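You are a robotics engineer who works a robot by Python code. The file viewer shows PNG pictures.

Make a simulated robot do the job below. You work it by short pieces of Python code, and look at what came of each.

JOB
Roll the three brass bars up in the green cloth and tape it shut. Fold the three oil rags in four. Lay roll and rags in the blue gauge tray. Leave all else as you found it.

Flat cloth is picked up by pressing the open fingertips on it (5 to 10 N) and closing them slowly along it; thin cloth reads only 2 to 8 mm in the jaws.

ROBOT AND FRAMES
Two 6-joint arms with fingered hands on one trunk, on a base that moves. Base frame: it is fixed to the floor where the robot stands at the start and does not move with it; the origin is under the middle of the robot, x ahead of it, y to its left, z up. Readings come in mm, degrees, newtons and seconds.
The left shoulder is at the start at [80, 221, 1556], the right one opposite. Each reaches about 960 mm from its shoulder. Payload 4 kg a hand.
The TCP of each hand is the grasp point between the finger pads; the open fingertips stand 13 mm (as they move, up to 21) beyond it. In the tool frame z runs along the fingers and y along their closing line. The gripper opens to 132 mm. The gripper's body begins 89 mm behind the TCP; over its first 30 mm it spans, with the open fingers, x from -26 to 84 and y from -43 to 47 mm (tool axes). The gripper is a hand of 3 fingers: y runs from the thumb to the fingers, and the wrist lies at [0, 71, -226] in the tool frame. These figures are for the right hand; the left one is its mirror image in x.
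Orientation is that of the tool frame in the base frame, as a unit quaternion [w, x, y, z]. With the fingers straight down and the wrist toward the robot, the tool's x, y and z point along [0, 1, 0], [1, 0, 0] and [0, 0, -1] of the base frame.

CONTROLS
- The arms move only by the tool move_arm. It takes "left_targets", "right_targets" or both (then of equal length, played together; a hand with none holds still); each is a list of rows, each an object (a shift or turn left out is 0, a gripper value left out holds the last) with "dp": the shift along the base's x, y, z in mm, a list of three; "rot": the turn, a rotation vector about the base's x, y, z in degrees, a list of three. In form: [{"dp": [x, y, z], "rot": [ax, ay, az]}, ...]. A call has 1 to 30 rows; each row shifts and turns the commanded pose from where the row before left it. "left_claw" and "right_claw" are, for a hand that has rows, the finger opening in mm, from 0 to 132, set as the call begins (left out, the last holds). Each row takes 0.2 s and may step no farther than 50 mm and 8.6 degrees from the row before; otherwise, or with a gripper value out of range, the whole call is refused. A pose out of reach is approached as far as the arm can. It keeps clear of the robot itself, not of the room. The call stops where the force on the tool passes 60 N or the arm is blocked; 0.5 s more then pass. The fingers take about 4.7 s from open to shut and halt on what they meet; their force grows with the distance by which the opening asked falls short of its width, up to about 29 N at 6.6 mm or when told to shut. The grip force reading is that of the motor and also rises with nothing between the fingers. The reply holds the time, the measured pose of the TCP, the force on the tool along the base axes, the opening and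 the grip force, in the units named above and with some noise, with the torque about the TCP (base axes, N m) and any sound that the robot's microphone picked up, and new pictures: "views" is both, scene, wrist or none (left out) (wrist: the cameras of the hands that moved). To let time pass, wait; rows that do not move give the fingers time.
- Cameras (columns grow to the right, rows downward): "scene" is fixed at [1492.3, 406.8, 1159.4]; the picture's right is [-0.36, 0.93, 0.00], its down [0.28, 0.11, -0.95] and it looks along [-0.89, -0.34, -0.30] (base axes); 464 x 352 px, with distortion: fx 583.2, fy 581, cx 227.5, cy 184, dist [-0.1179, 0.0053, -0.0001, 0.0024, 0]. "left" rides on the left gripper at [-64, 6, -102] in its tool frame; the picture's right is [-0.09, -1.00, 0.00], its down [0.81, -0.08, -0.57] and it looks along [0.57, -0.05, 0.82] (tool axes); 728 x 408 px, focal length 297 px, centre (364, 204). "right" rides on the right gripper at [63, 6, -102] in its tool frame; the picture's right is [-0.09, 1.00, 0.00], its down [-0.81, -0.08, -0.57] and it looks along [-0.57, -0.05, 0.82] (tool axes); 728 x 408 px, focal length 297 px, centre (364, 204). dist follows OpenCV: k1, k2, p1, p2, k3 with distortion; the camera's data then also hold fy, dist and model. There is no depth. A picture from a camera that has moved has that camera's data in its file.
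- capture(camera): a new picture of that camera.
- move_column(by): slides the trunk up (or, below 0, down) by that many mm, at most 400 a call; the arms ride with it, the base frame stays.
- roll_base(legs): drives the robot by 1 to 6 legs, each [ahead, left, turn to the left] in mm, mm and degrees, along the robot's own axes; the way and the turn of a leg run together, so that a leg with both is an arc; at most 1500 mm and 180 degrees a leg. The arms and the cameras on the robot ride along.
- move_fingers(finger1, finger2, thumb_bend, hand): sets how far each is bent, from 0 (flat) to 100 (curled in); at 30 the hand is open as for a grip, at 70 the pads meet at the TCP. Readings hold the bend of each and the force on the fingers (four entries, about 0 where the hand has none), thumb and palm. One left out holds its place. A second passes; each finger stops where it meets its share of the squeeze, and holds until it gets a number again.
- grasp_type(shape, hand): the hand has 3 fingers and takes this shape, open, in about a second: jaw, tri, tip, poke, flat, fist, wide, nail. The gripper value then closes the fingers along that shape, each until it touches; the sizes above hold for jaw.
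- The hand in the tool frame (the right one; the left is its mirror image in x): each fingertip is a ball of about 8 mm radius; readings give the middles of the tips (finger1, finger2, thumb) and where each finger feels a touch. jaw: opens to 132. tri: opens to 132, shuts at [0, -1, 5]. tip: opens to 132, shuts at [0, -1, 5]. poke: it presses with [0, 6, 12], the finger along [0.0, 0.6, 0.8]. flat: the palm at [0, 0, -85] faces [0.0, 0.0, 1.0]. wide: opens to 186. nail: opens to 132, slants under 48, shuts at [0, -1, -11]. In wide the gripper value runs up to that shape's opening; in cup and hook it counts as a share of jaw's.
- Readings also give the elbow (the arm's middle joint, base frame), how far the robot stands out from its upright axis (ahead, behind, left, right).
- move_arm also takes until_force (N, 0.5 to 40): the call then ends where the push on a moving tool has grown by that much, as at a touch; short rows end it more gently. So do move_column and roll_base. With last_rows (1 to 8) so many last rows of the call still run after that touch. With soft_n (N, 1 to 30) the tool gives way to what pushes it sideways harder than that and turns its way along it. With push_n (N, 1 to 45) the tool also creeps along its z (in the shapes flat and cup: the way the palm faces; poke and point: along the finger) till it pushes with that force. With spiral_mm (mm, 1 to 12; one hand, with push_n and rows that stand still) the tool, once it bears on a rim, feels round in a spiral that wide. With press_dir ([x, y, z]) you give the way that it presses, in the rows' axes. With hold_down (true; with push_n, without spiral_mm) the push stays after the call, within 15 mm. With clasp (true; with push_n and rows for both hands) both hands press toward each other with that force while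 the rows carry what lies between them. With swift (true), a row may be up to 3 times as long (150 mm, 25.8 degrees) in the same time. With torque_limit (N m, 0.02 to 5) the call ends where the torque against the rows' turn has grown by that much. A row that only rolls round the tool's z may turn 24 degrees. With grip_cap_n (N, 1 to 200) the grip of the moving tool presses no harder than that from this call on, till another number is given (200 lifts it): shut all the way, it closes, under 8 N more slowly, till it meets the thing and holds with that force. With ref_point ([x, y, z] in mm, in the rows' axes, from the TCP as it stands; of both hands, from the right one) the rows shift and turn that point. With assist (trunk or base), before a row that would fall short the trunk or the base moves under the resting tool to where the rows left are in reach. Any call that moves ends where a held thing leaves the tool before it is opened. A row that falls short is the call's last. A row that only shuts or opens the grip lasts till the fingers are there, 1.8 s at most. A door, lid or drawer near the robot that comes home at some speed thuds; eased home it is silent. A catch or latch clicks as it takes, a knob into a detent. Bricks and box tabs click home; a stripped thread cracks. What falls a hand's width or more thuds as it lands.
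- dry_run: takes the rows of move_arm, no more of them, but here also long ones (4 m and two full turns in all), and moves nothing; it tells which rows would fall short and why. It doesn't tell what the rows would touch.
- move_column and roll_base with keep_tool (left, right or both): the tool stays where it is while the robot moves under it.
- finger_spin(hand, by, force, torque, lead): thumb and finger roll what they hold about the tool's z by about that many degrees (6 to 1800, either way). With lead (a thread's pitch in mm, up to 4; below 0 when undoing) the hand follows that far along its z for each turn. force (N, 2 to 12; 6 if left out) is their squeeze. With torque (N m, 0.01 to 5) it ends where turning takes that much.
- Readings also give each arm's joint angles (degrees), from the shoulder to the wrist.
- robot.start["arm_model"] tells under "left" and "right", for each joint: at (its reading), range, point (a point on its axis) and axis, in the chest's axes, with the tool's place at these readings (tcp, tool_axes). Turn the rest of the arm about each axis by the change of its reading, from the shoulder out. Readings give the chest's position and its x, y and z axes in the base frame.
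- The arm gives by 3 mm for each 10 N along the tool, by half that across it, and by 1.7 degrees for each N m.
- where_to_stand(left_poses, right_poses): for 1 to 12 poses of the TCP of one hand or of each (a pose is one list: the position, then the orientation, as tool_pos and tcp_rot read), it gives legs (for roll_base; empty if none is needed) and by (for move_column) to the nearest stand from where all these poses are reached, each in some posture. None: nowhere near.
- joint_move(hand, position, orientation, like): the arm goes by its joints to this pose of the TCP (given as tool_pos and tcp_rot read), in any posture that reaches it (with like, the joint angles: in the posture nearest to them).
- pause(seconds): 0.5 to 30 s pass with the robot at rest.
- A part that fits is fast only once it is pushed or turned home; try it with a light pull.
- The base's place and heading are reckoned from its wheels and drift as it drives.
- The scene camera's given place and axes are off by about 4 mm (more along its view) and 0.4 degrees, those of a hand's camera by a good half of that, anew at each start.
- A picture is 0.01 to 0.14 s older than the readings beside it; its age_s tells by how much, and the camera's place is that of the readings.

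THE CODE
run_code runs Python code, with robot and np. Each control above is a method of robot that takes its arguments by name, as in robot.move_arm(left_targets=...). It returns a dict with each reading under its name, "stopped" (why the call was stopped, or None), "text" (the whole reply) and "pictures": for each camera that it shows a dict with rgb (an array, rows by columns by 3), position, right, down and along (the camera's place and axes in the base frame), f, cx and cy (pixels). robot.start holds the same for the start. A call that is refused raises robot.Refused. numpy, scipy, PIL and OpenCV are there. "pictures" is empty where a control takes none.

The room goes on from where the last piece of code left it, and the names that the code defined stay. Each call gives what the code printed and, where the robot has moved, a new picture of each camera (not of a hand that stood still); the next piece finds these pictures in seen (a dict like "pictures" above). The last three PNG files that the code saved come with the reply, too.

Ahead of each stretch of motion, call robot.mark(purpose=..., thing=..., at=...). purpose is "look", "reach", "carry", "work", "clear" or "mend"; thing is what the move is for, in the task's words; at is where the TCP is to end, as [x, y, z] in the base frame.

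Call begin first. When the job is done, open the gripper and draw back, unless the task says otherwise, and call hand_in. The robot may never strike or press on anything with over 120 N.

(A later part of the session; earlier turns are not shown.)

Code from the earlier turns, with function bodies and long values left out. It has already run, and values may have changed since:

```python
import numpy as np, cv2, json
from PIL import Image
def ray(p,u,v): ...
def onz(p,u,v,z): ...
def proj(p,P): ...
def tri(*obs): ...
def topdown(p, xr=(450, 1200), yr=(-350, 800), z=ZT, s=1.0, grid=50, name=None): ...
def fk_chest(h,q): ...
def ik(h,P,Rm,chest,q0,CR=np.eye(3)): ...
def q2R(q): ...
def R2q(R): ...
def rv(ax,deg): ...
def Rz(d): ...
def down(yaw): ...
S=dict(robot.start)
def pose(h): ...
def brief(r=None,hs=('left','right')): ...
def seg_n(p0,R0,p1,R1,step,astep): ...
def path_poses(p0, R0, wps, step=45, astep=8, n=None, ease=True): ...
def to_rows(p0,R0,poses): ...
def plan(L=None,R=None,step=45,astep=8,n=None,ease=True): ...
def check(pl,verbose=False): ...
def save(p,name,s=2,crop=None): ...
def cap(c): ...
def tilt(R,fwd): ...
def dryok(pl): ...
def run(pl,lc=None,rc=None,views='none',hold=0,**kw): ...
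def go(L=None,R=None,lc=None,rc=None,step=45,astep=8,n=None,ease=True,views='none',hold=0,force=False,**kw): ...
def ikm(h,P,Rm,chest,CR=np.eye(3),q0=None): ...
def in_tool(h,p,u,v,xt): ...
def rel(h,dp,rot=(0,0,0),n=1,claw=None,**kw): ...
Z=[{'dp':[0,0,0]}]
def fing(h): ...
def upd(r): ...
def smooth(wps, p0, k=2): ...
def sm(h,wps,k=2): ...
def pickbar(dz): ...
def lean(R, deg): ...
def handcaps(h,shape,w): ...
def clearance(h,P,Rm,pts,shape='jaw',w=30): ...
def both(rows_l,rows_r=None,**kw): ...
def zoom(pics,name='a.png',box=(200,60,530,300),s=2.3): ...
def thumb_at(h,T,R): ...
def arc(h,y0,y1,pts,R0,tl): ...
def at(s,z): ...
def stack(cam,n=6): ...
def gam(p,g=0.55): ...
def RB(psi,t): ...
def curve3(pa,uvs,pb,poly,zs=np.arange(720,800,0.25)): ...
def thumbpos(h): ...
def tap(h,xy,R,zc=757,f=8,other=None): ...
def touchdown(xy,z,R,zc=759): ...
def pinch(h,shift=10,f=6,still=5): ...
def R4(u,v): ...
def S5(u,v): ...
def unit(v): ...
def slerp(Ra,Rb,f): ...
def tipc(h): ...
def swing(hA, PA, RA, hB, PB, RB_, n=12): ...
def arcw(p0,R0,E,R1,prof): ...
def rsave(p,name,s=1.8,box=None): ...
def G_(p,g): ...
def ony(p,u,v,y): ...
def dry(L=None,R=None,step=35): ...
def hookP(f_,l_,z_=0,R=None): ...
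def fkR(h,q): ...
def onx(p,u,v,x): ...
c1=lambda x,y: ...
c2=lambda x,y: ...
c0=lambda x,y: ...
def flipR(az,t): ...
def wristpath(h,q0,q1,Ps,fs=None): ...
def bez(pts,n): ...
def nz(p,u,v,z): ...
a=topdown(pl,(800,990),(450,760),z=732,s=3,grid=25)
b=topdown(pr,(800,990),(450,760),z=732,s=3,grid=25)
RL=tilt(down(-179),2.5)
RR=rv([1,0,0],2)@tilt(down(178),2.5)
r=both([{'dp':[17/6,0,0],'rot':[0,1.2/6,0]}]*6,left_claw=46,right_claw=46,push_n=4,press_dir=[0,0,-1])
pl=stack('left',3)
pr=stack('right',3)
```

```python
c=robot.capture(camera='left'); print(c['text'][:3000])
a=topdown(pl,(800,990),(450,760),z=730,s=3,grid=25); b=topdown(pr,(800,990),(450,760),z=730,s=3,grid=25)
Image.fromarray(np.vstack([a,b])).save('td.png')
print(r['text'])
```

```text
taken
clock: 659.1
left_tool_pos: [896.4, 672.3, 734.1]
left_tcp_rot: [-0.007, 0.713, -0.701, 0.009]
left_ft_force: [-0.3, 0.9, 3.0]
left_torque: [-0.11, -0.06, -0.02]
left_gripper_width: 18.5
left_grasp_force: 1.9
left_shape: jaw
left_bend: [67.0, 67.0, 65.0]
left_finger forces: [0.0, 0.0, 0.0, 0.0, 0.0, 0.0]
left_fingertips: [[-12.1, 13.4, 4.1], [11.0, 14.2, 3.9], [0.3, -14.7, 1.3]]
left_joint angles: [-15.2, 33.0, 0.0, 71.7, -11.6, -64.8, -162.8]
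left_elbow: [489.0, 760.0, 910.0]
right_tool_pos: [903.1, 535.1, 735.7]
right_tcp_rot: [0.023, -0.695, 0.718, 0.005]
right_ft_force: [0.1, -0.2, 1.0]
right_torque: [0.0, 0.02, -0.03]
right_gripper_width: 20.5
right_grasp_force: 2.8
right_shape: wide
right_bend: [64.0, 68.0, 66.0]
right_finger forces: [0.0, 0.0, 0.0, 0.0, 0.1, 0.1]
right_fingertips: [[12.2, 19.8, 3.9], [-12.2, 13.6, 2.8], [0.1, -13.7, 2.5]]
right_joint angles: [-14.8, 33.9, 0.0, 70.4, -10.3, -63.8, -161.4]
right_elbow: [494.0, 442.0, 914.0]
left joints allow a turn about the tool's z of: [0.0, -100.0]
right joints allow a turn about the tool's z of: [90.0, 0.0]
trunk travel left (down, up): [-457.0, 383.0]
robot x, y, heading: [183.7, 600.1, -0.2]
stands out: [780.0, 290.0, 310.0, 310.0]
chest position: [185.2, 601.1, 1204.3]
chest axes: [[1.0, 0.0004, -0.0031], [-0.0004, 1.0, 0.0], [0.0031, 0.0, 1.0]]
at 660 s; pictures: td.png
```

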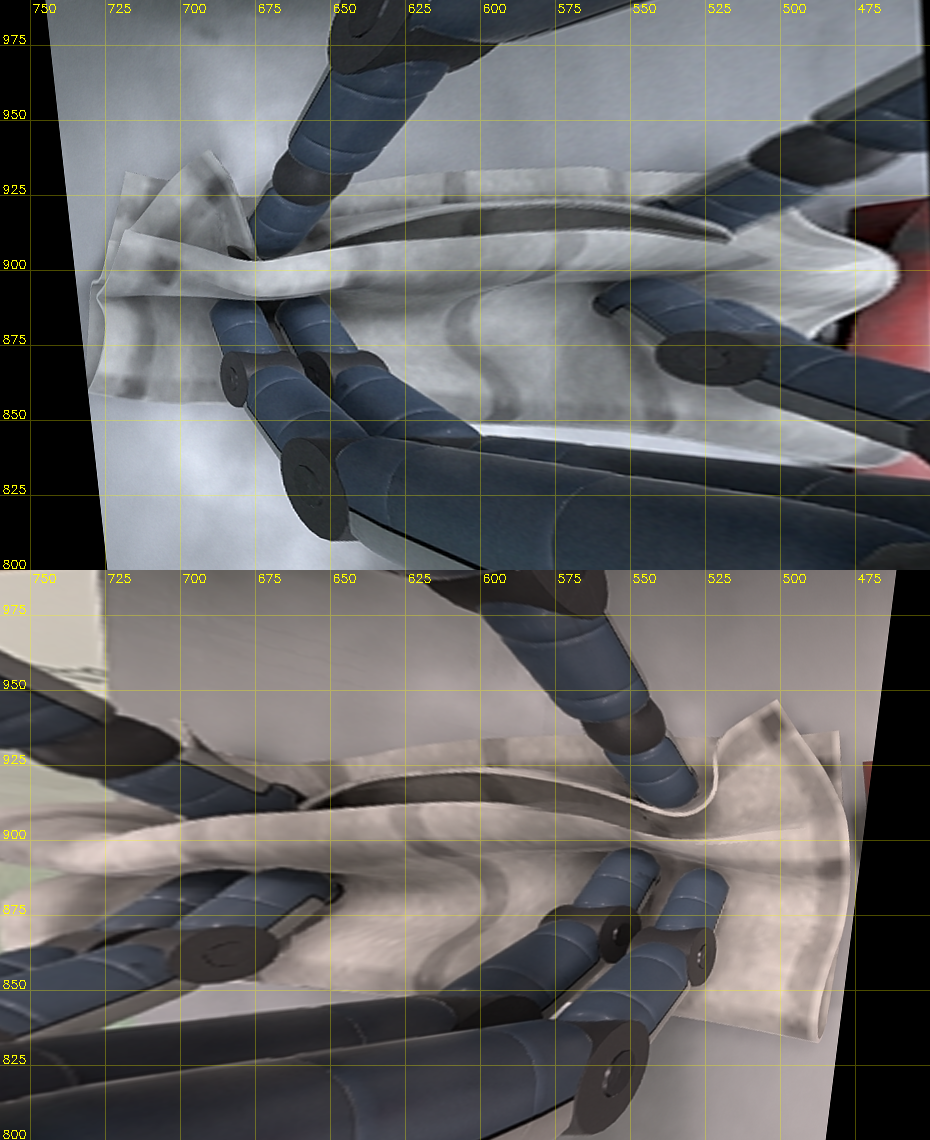

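```python
r=upd(robot.pause(seconds=1.0)); brief(r); fing('left'); fing('right'); print(S['left_bend'],S['right_bend'])
pl=stack('left',3); pr=stack('right',3)
save(pl,'l.png',3,crop=(220,0,560,408)); save(pr,'r.png',3,crop=(220,0,600,408))
```

```text
t 660.6 stopped: None base [183.7, 600.1, -0.2] chest [184.9, 601.1, 1204.2]
  left [896.7 672.3 735.1] z [0.02, -0.0, -1.0] y [-1.0, -0.02, -0.02] F [-0.6, 0.9, 4.6] w 15.1 g 1.1 q [-15, 33, 0, 72, -12, -65, -163]
  right [903.1 535.2 736.1] z [0.02, 0.04, -1.0] y [-1.0, 0.03, -0.02] F [0.6, -0.5, 2.1] w 17.8 g 1.1 q [-15, 34, 0, 70, -10, -64, -161]
   tips [[-11.2, 14.3, 3.9], [11.0, 14.5, 5.2], [0.2, -14.5, 3.3]] ff [0.0, 0.0, 0.1, 0.0, 0.0, 0.1] touch None T [-0.14, -0.08, -0.02]
   tips [[12.5, 20.9, 3.6], [-12.0, 15.8, 5.1], [-0.7, -15.9, 4.3]] ff [0.1, 0.1, 0.0, 0.1, 0.0, 0.0] touch None T [0.01, 0.08, -0.02]
[67.0, 67.0, 66.0] [63.0, 66.0, 66.0]
at 661 s; pictures: scene, l.png, r.png
```

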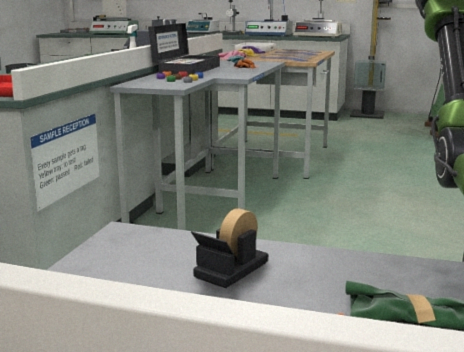

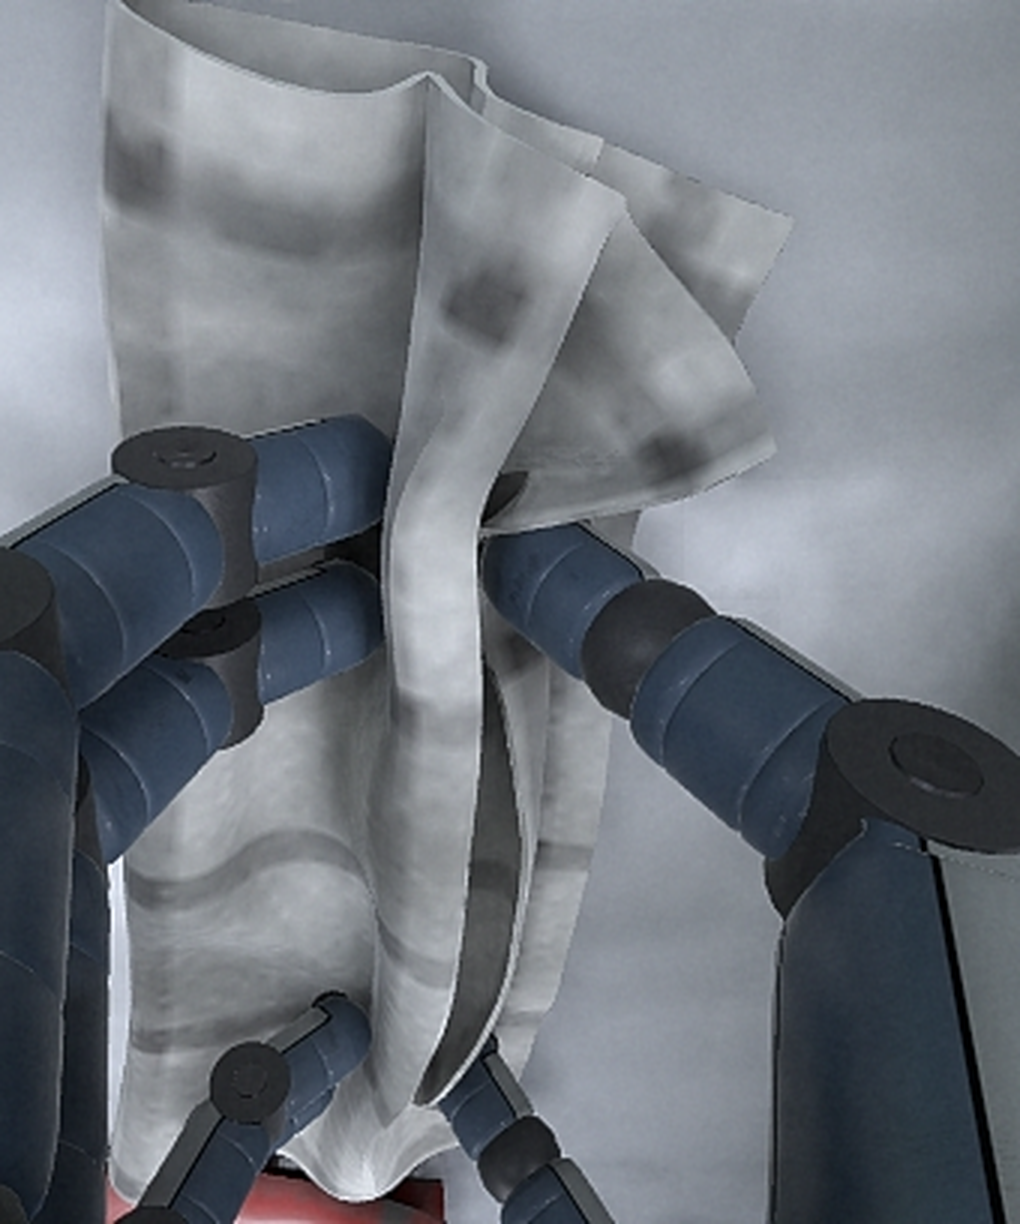

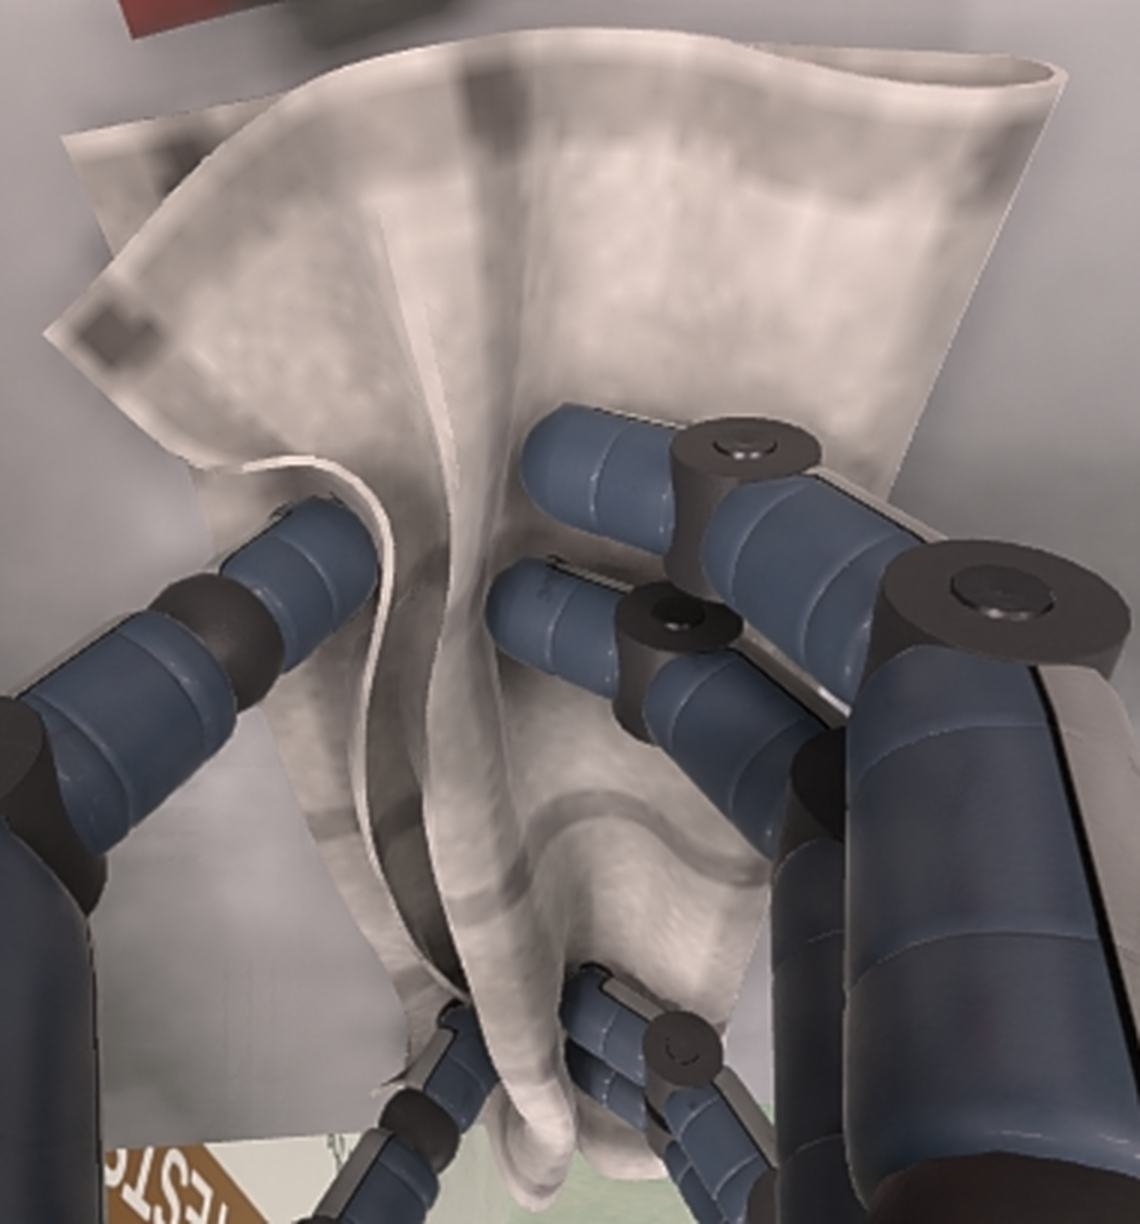

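```python
robot.mark(purpose='mend',thing='white oil rag',at=[897,672,743])
r=both([[0,0,3],[0,0,1.5],[0,0,1.2],[0,0,1],[0,0,0.8],[0,0,0],[0,0,0]],left_claw=52,right_claw=52); brief(r); fing('left'); fing('right')
pl=stack('left',3); pr=stack('right',3)
save(pl,'l.png',2); save(pr,'r.png',2)
```

```text
>> ['left_mean force: [0.11, 0.6, -0.19]', 'right_mean force: [0.33, -0.22, 0.36]']
t 662.3 stopped: None base [183.7, 600.1, -0.2] chest [185.6, 601.1, 1204.2]
  left [896.9 672.8 740.2] z [0.02, -0.0, -1.0] y [-1.0, -0.02, -0.02] F [0.2, 0.8, -0.2] w 51.7 g 0.0 q [-15, 33, 0, 72, -12, -66, -163]
  right [903.5 535.4 742.5] z [0.03, 0.04, -1.0] y [-1.0, 0.03, -0.02] F [0.2, -0.1, 0.4] w 51.5 g 0.0 q [-15, 34, 0, 71, -10, -65, -162]
   tips [[-11.2, 33.3, 4.8], [11.6, 33.2, 4.6], [0.1, -35.4, 3.3]] ff [0.1, 0.0, 0.0, 0.1, 0.0, 0.0] touch None T [-0.13, 0.05, -0.02]
   tips [[12.5, 34.7, 5.1], [-12.1, 33.8, 5.1], [-0.3, -35.3, 4.8]] ff [0.1, 0.0, 0.1, 0.0, 0.0, 0.0] touch None T [-0.02, 0.02, -0.03]
at 662 s; pictures: scene, right, left, l.png, r.png
```

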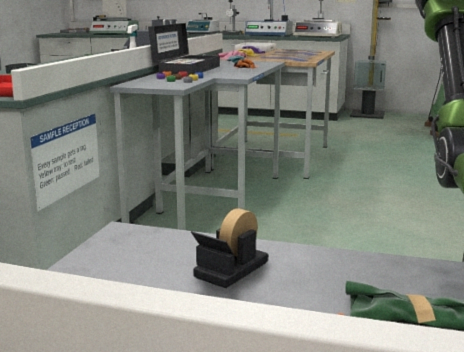

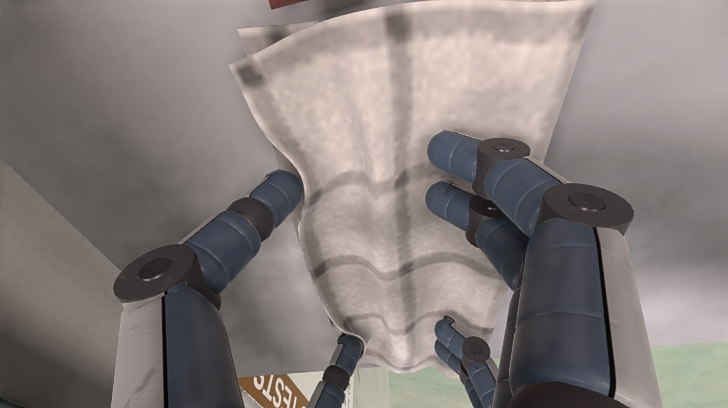

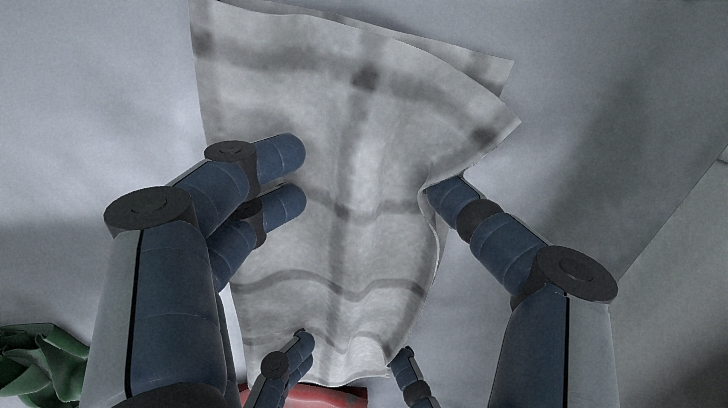

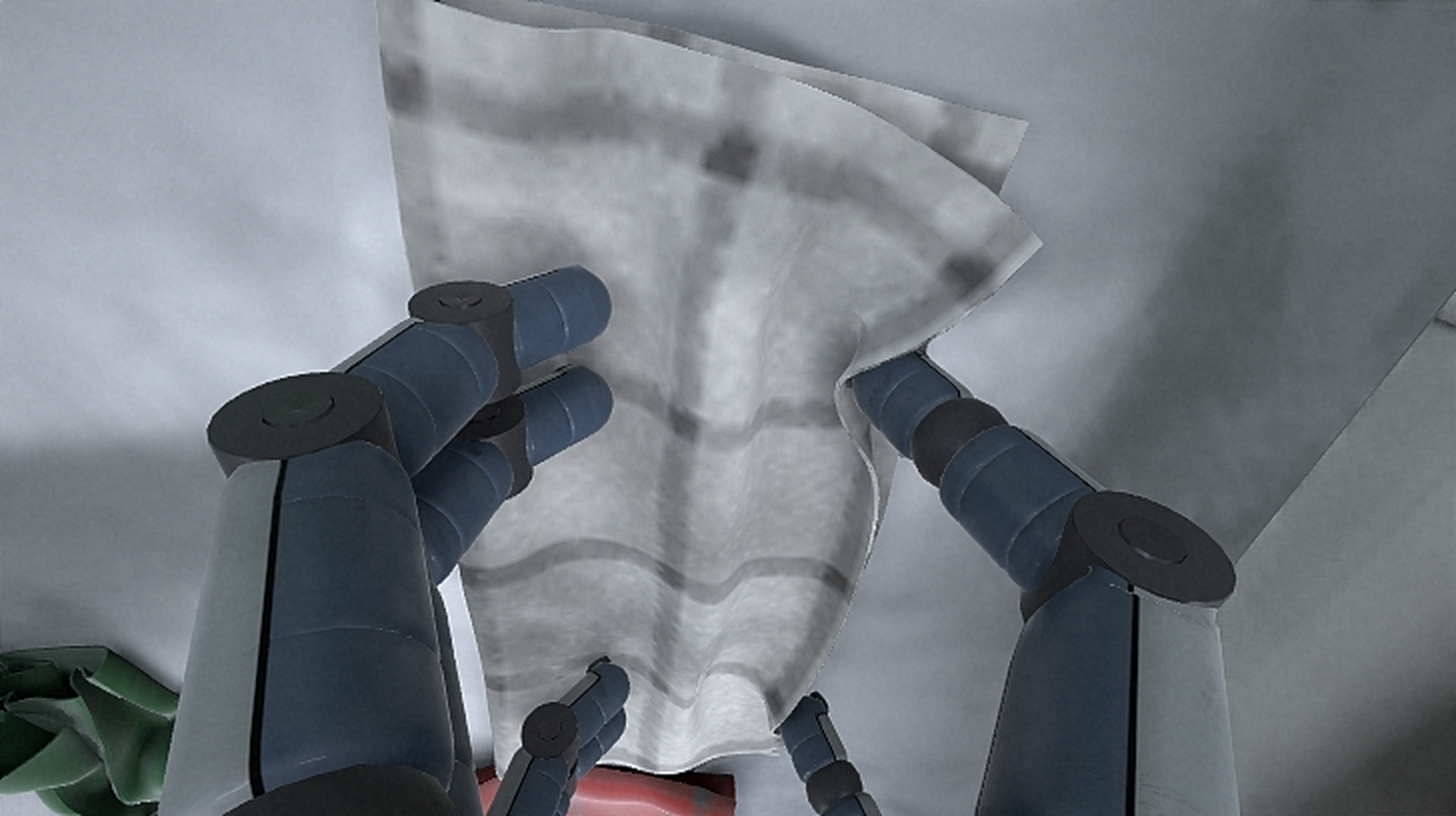

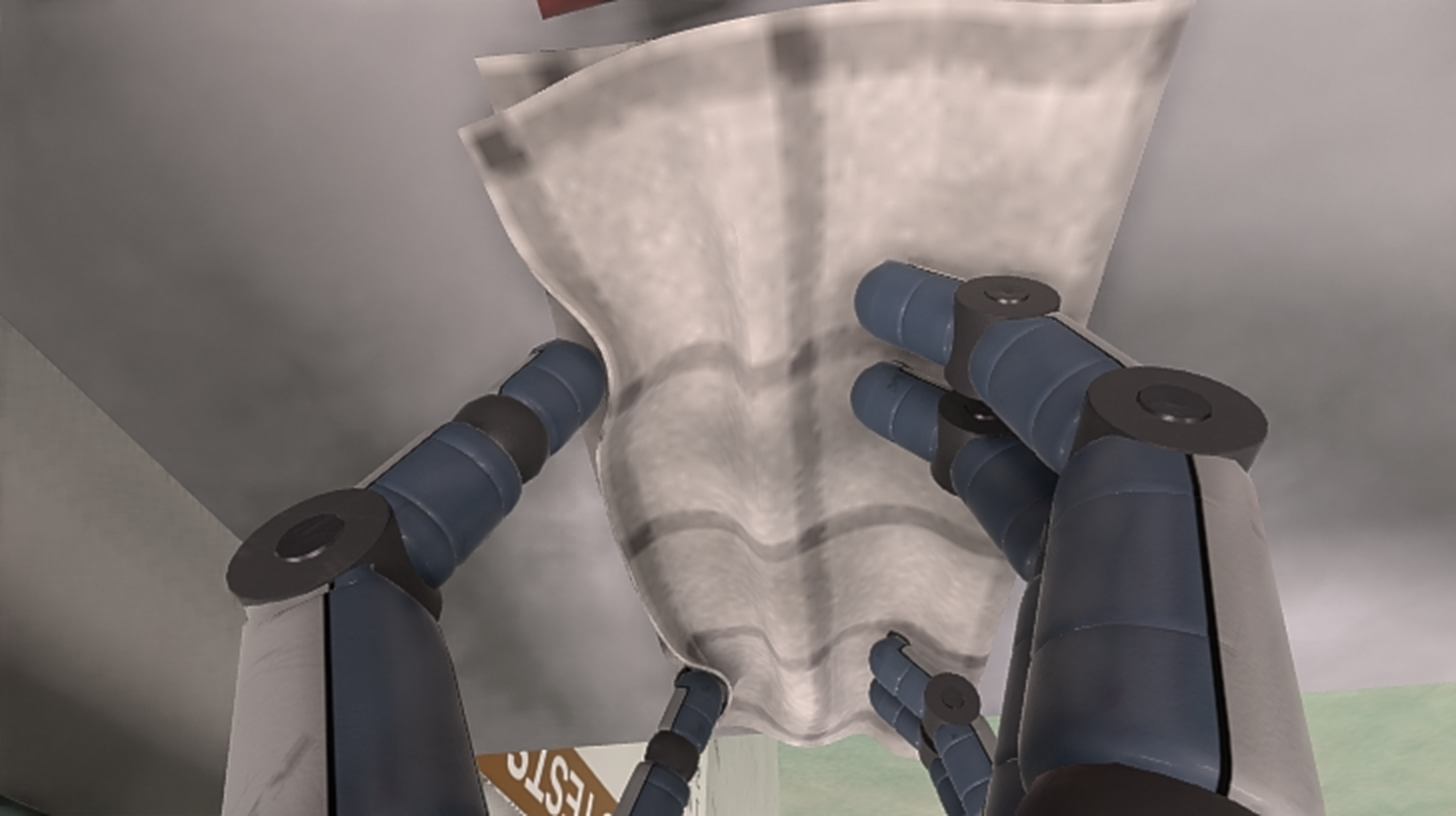

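```python
robot.mark(purpose='mend',thing='white oil rag',at=[917,672,741])
r=both([{'dp':[4,0,0.4],'rot':[0,-0.4,0]}]*5+Z*2,[{'dp':[3.4,0,0.1],'rot':[-0.3,-0.4,0]}]*5+Z*2,left_claw=96,right_claw=96); brief(r); fing('left'); fing('right')
pl=stack('left',3); pr=stack('right',3)
a=topdown(pl,(790,990),(450,760),z=729,s=3,grid=25); b=topdown(pr,(790,990),(450,760),z=729,s=3,grid=25)
Image.fromarray(np.vstack([a,b])).save('td.png')
```

```text
>> ['left_mean force: [0.04, 0.79, -0.25]', 'right_mean force: [0.06, 0.1, 0.34]']
t 663.8 stopped: None base [183.7, 600.1, -0.2] chest [185.8, 601.1, 1204.2]
  left [916.6 673.1 742.1] z [0.06, 0.0, -1.0] y [-1.0, -0.02, -0.06] F [-0.1, 0.8, -0.4] w 95.9 g 0.0 q [-15, 35, 0, 69, -12, -62, -163]
  right [919.9 535.5 743.4] z [0.06, 0.01, -1.0] y [-1.0, 0.03, -0.06] F [0.0, 0.2, 0.4] w 97.2 g 0.0 q [-15, 36, 0, 68, -12, -62, -161]
   tips [[-11.8, 55.0, 4.9], [12.2, 56.2, 5.1], [0.4, -56.7, 3.7]] ff [0.0, 0.1, 0.1, 0.0, 0.0, 0.0] touch None T [-0.13, -0.02, -0.02]
   tips [[12.3, 56.2, 4.5], [-11.6, 56.1, 5.2], [-0.3, -56.4, 4.7]] ff [0.1, 0.0, 0.1, 0.0, 0.0, 0.0] touch None T [-0.06, -0.02, -0.05]
at 664 s; pictures: scene, right, left, td.png
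```

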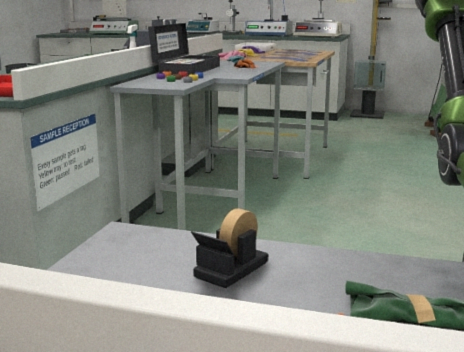

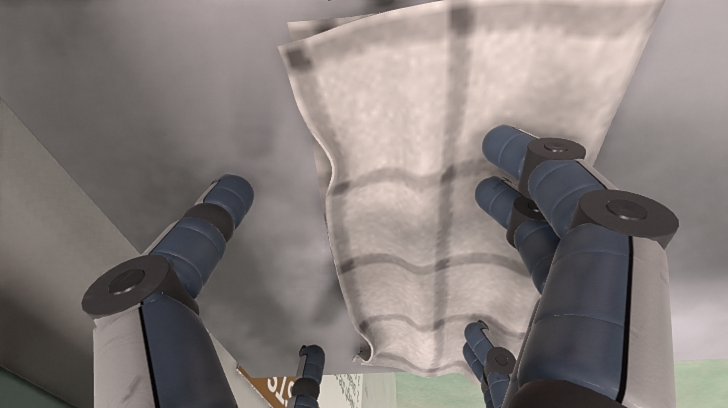

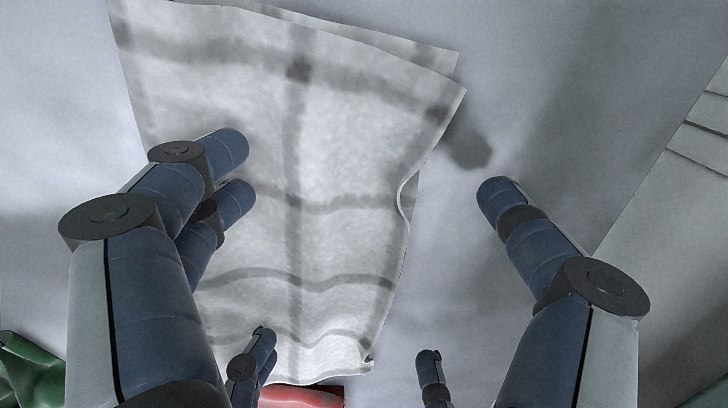

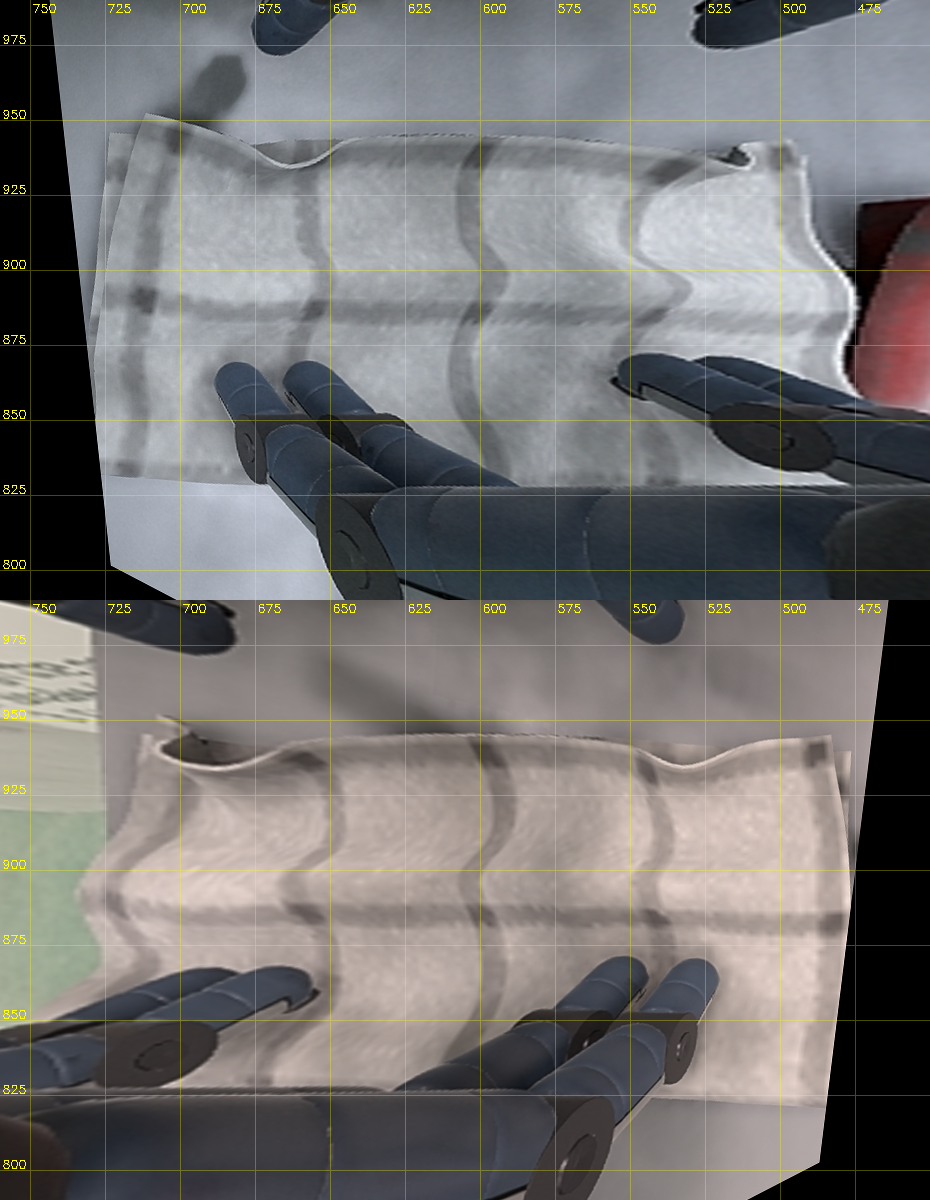

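```python
robot.mark(purpose='work',thing='white oil rag',at=[875,673,739])
r=both([[0,0,-1.2]]*2+[[0,0,0]],[[0,0,-1.8]]*2+[[0,0,0]],push_n=3,press_dir=[0,0,-1]); brief(r)
w=[0.08,0.14,0.18,0.2,0.18,0.14,0.08]
r=both([[-43*k,0,0] for k in w],[[-39*k,0,0] for k in w],push_n=3,press_dir=[0,0,-1]); brief(r); fing('left'); fing('right')
pl=stack('left',3); pr=stack('right',3)
a=topdown(pl,(750,950),(450,760),z=728,s=3,grid=25); b=topdown(pr,(750,950),(450,760),z=728,s=3,grid=25)
Image.fromarray(np.vstack([a,b])).save('td.png')
```

```text
t 664.7 stopped: None base [183.7, 600.1, -0.2] chest [185.0, 601.2, 1204.4]
  left [916.4 672.7 738.1] z [0.06, 0.0, -1.0] y [-1.0, -0.02, -0.06] F [0.6, 0.8, 3.2] w 95.9 g 0.0 q [-15, 35, 0, 68, -12, -62, -163]
  right [920.  535.4 738.6] z [0.06, 0.01, -1.0] y [-1.0, 0.03, -0.05] F [0.8, -0.1, 4.5] w 97.0 g 0.1 q [-15, 36, 0, 67, -12, -61, -161]
t 666.7 stopped: None base [183.7, 600.1, -0.2] chest [184.9, 601.1, 1204.2]
  left [874.2 673.4 737.9] z [0.05, 0.0, -1.0] y [-1.0, -0.02, -0.05] F [0.8, 0.6, 2.7] w 96.1 g 0.0 q [-16, 28, 0, 80, -12, -66, -162]
  right [881.1 535.5 738.5] z [0.05, 0.01, -1.0] y [-1.0, 0.03, -0.05] F [0.8, -0.3, 3.5] w 96.7 g 0.1 q [-16, 30, 0, 78, -13, -66, -161]
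   tips [[-11.8, 55.0, 4.9], [12.2, 56.2, 5.1], [0.4, -56.7, 3.7]] ff [0.1, 0.0, 0.0, 0.0, 0.0, 0.1] touch None T [-0.13, 0.24, 0.0]
   tips [[12.3, 56.2, 4.5], [-11.6, 56.1, 5.2], [-0.3, -56.4, 4.7]] ff [0.0, 0.0, 0.1, 0.0, 0.0, 0.0] touch None T [0.05, 0.21, -0.03]
at 667 s; pictures: scene, right, left, td.png
```

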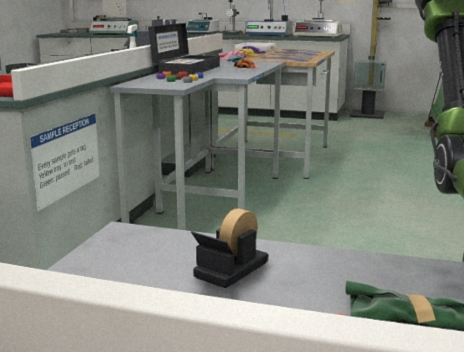

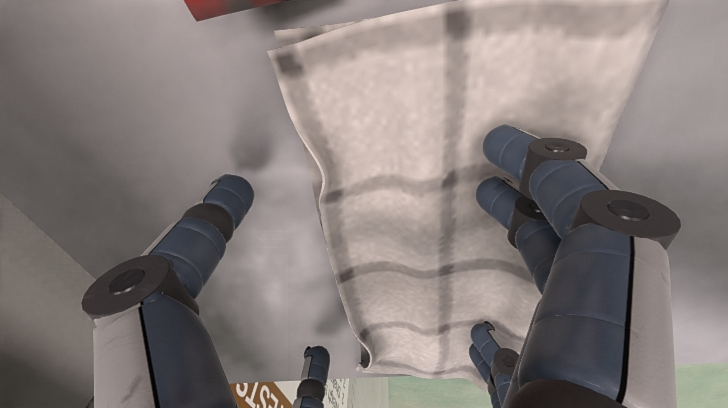

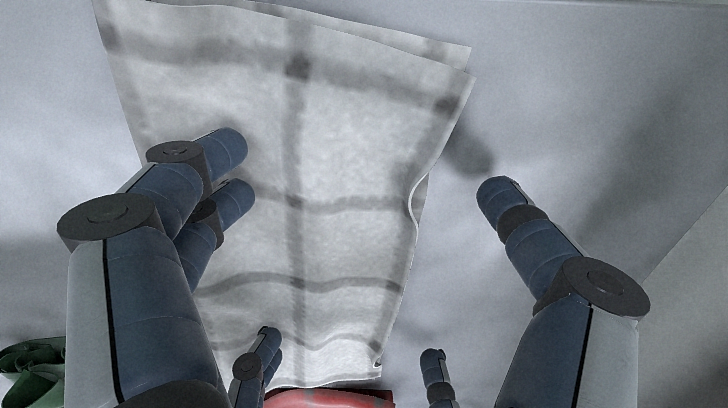

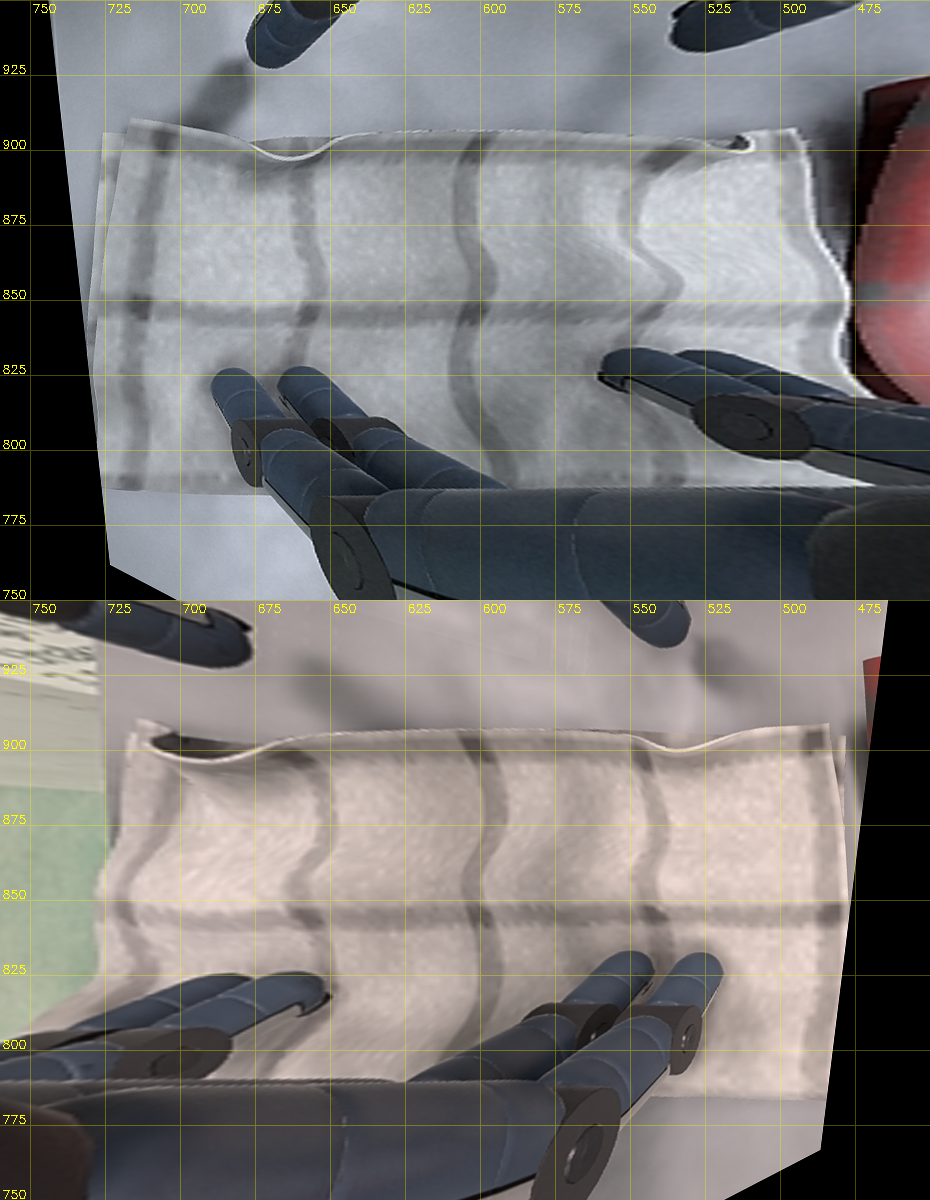

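```python
robot.mark(purpose='reach',thing='white oil rag',at=[842,604,740])
L=[([872,673,762],tilt(down(-175),3)),([858,660,775],tilt(down(-145),2)),([845,625,772],down(-108)),([842,604,758],down(-93))]
R=[([879,530,768],tilt(down(178),3)),([860,470,810],tilt(down(176),3)),([825,400,835],tilt(down(175),2)),([805,365,840],tilt(down(175),0))]
r=go(L=L,R=R,lc=36,rc=74,hold=1); brief(r)
pl=stack('left',3); pr=stack('right',3)
a=topdown(pl,(750,950),(450,760),z=728,s=3,grid=25); b=topdown(pr,(750,950),(450,760),z=728,s=3,grid=25)
Image.fromarray(np.vstack([a,b])).save('td.png')
```

```text
DRY: ['right hand would fall short: row 10, 11 (row 10: joint 6 at its end (1 is at the shoulder); short by 12.0 mm and 1.0 degrees; the last pose is in reach with the trunk moved by 350.0 mm; with assist the robot looks for a place from which the rows are in reach)']
  IK short right 8 [830. 410. 832.] [  -4.   25.    0.  101.   -6.  -85. -172.] 3
  IK short right 9 [820. 392. 836.] [  -3.   25.    0.  103.   -6.  -86. -172.] 11
  IK short right 10 [810. 374. 839.] [  -1.   24.    0.  105.   -5.  -88. -172.] 20
  IK short right 11 [805. 365. 840.] [  -0.   24.    0.  105.   -5.  -89. -172.] 25
Traceback (most recent call last):
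  File "code242", line 4, in <module>
    r=go(L=L,R=R,lc=36,rc=74,hold=1); brief(r)
  File "code9", line 28, in go
    if not dryok(pl) and not force: check(pl); raise RuntimeError('IK')
                                               ^^^^^^^^^^^^^^^^^^^^^^^^
RuntimeError: IK
at 667 s; pictures: scene
```

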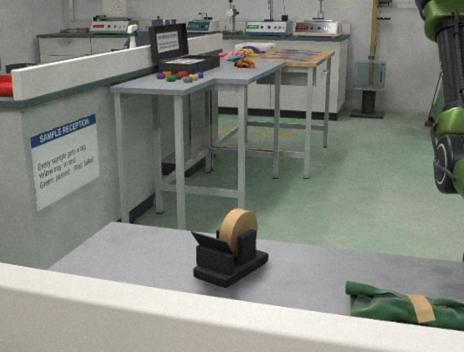

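```python
R=[([879,530,768],tilt(down(178),4)),([865,470,800],tilt(down(175),8)),([840,400,815],tilt(down(171),11)),([825,370,818],tilt(down(169),12))]
r=go(L=L,R=R,lc=36,rc=74,hold=1); brief(r)
pl=stack('left',3); pr=stack('right',3)
a=topdown(pl,(750,950),(450,760),z=728,s=3,grid=25); b=topdown(pr,(750,950),(450,760),z=728,s=3,grid=25)
Image.fromarray(np.vstack([a,b])).save('td.png')
```

```text
t 670.2 stopped: None base [183.7, 600.1, -0.2] chest [185.3, 600.2, 1204.2]
  left [841.4 603.2 756. ] z [0.0, 0.01, -1.0] y [-0.06, -1.0, -0.01] F [0.0, 1.0, 0.0] w 36.0 g 0.0 q [-27, 46, 0, 52, -40, -111, -77]
  right [824.7 370.4 816.9] z [0.21, -0.0, -0.98] y [-0.96, 0.19, -0.21] F [0.4, -0.1, 0.2] w 74.2 g 0.0 q [-1, 17, 0, 109, -8, -74, -169]
at 670 s; pictures: scene, right, left, td.png
```

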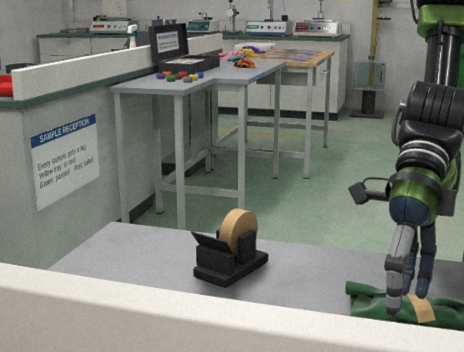

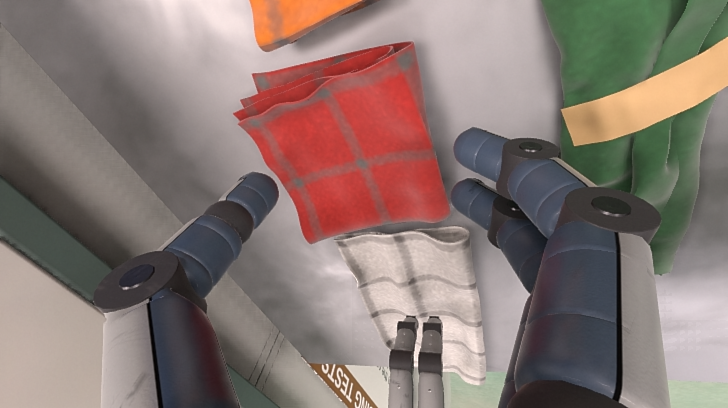

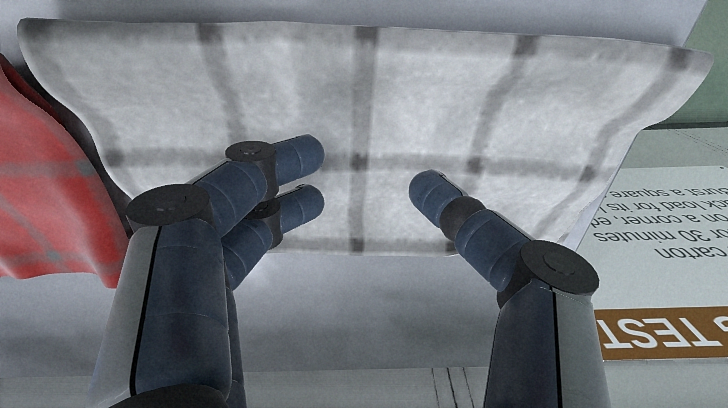

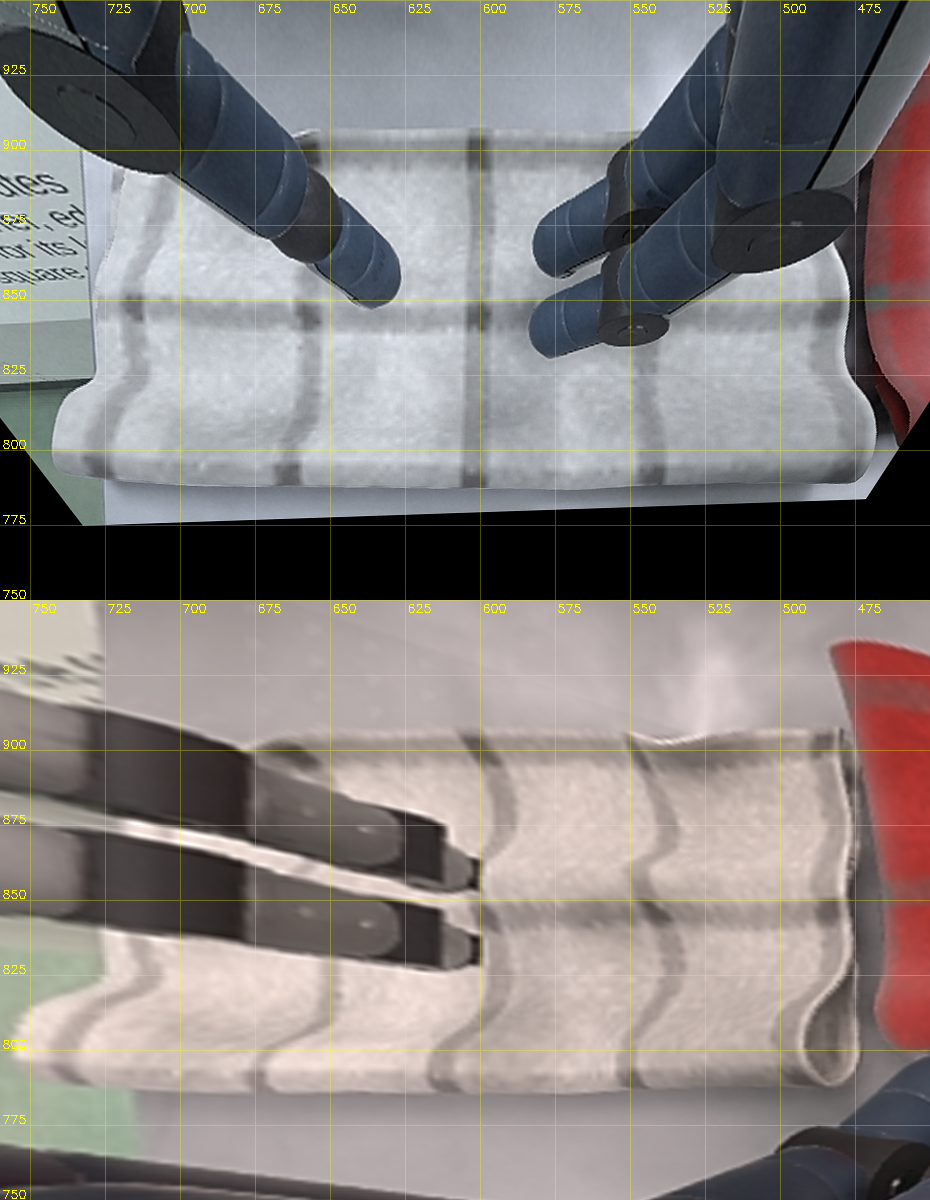

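```python
r=go(L=[([844,603,739.5],down(-90.5))],n=3); brief(r,['left'])
pinch('left',shift=0,f=7,still=7)
pl=stack('left',2); pr=stack('right',2)
save(pl,'l.png',2)
```

```text
t 671.5 stopped: None base [183.7, 600.1, -0.2] chest [185.3, 600.2, 1204.2]
  left [843.9 602.9 740.2] z [-0.0, -0.0, -1.0] y [-0.01, -1.0, 0.0] F [-0.3, 0.5, -0.1] w 36.0 g 0.0 q [-26, 48, 0, 46, -38, -110, -72]
  pressed [844.8 603.2 735.1] [-1.8, 1.0, 11.5]
t 677.1 stopped: None base [183.7, 600.1, -0.2] chest [184.4, 600.2, 1204.2]
  left [844.9 602.7 735.6] z [0.0, -0.01, -1.0] y [-0.01, -1.0, 0.01] F [0.6, 0.4, 7.2] w 0.0 g 29.0 q [-26, 48, 0, 45, -37, -109, -71]
   tips [[-12.6, 1.5, 4.0], [12.0, 3.9, 5.3], [0.0, -9.6, 3.7]] ff [0.1, 0.0, 0.0, 0.0, 0.0, 0.1] touch None T [-0.08, -0.01, 0.01]
at 677 s; pictures: scene, left, l.png
```

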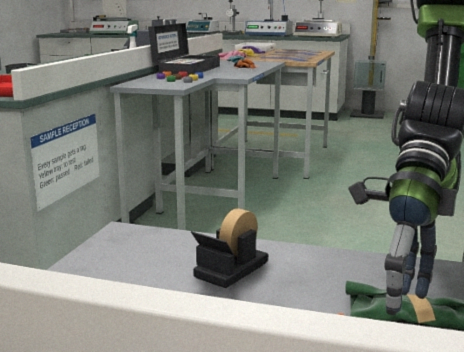

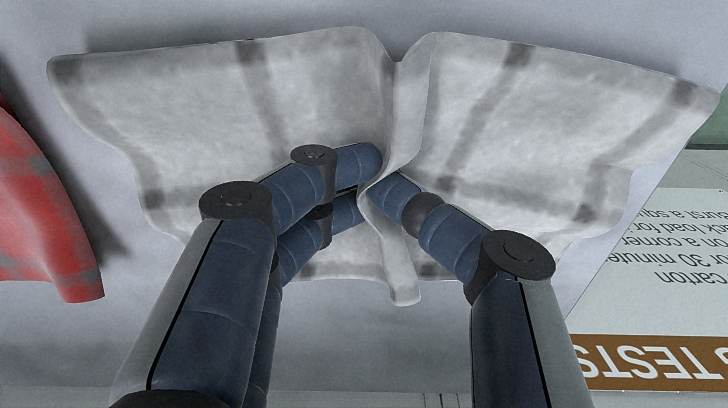

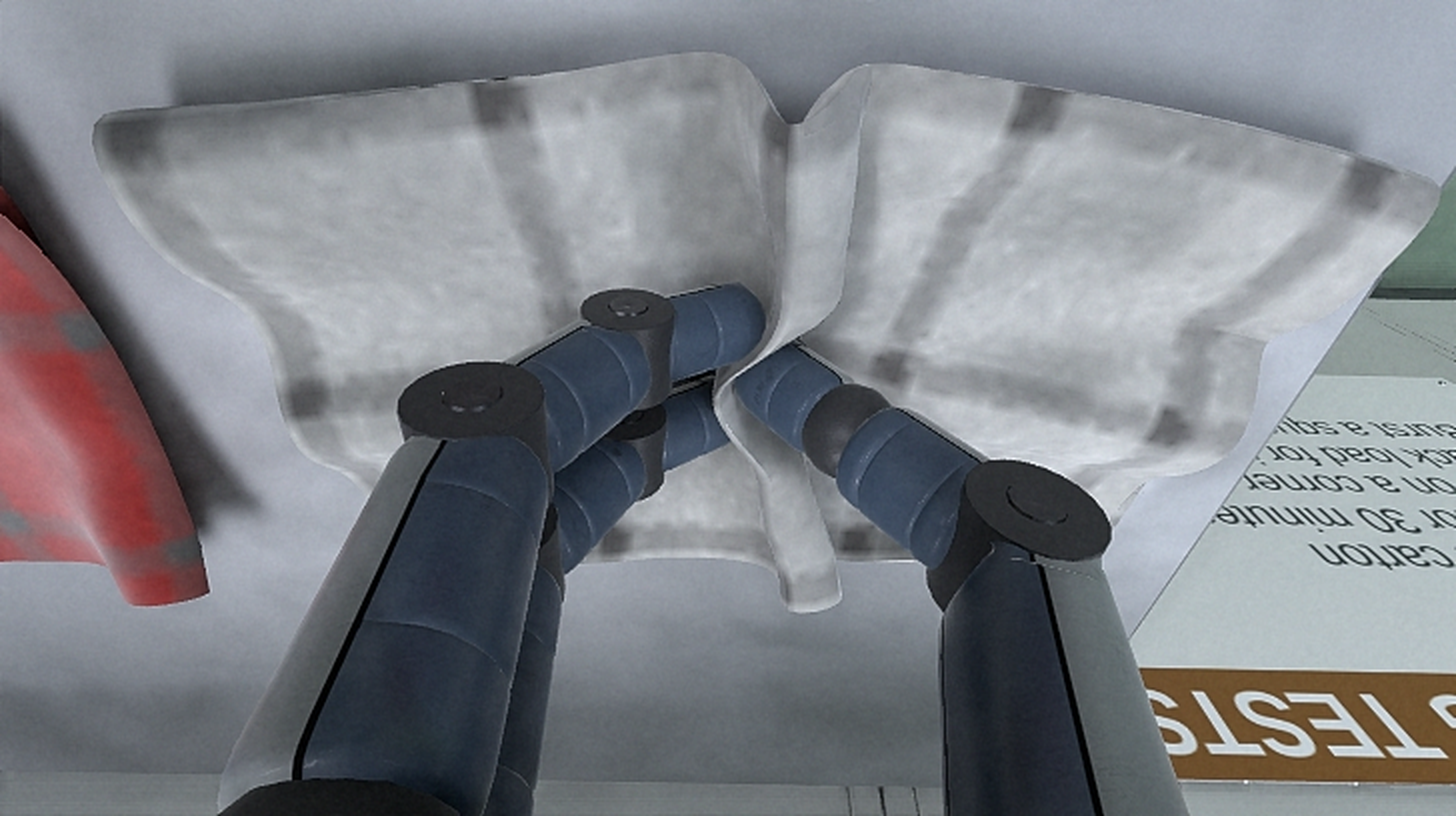

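```python
pl=stack('left',3); pr=stack('right',3)
a=topdown(pl,(770,930),(460,750),z=727,s=3.3,grid=10); b=topdown(pr,(770,930),(460,750),z=727,s=3.3,grid=10)
Image.fromarray(np.vstack([a,b])).save('td.png')
save(pr,'r.png',4,crop=(320,200,520,408))
```

```text
at 677 s; pictures: td.png, r.png
```

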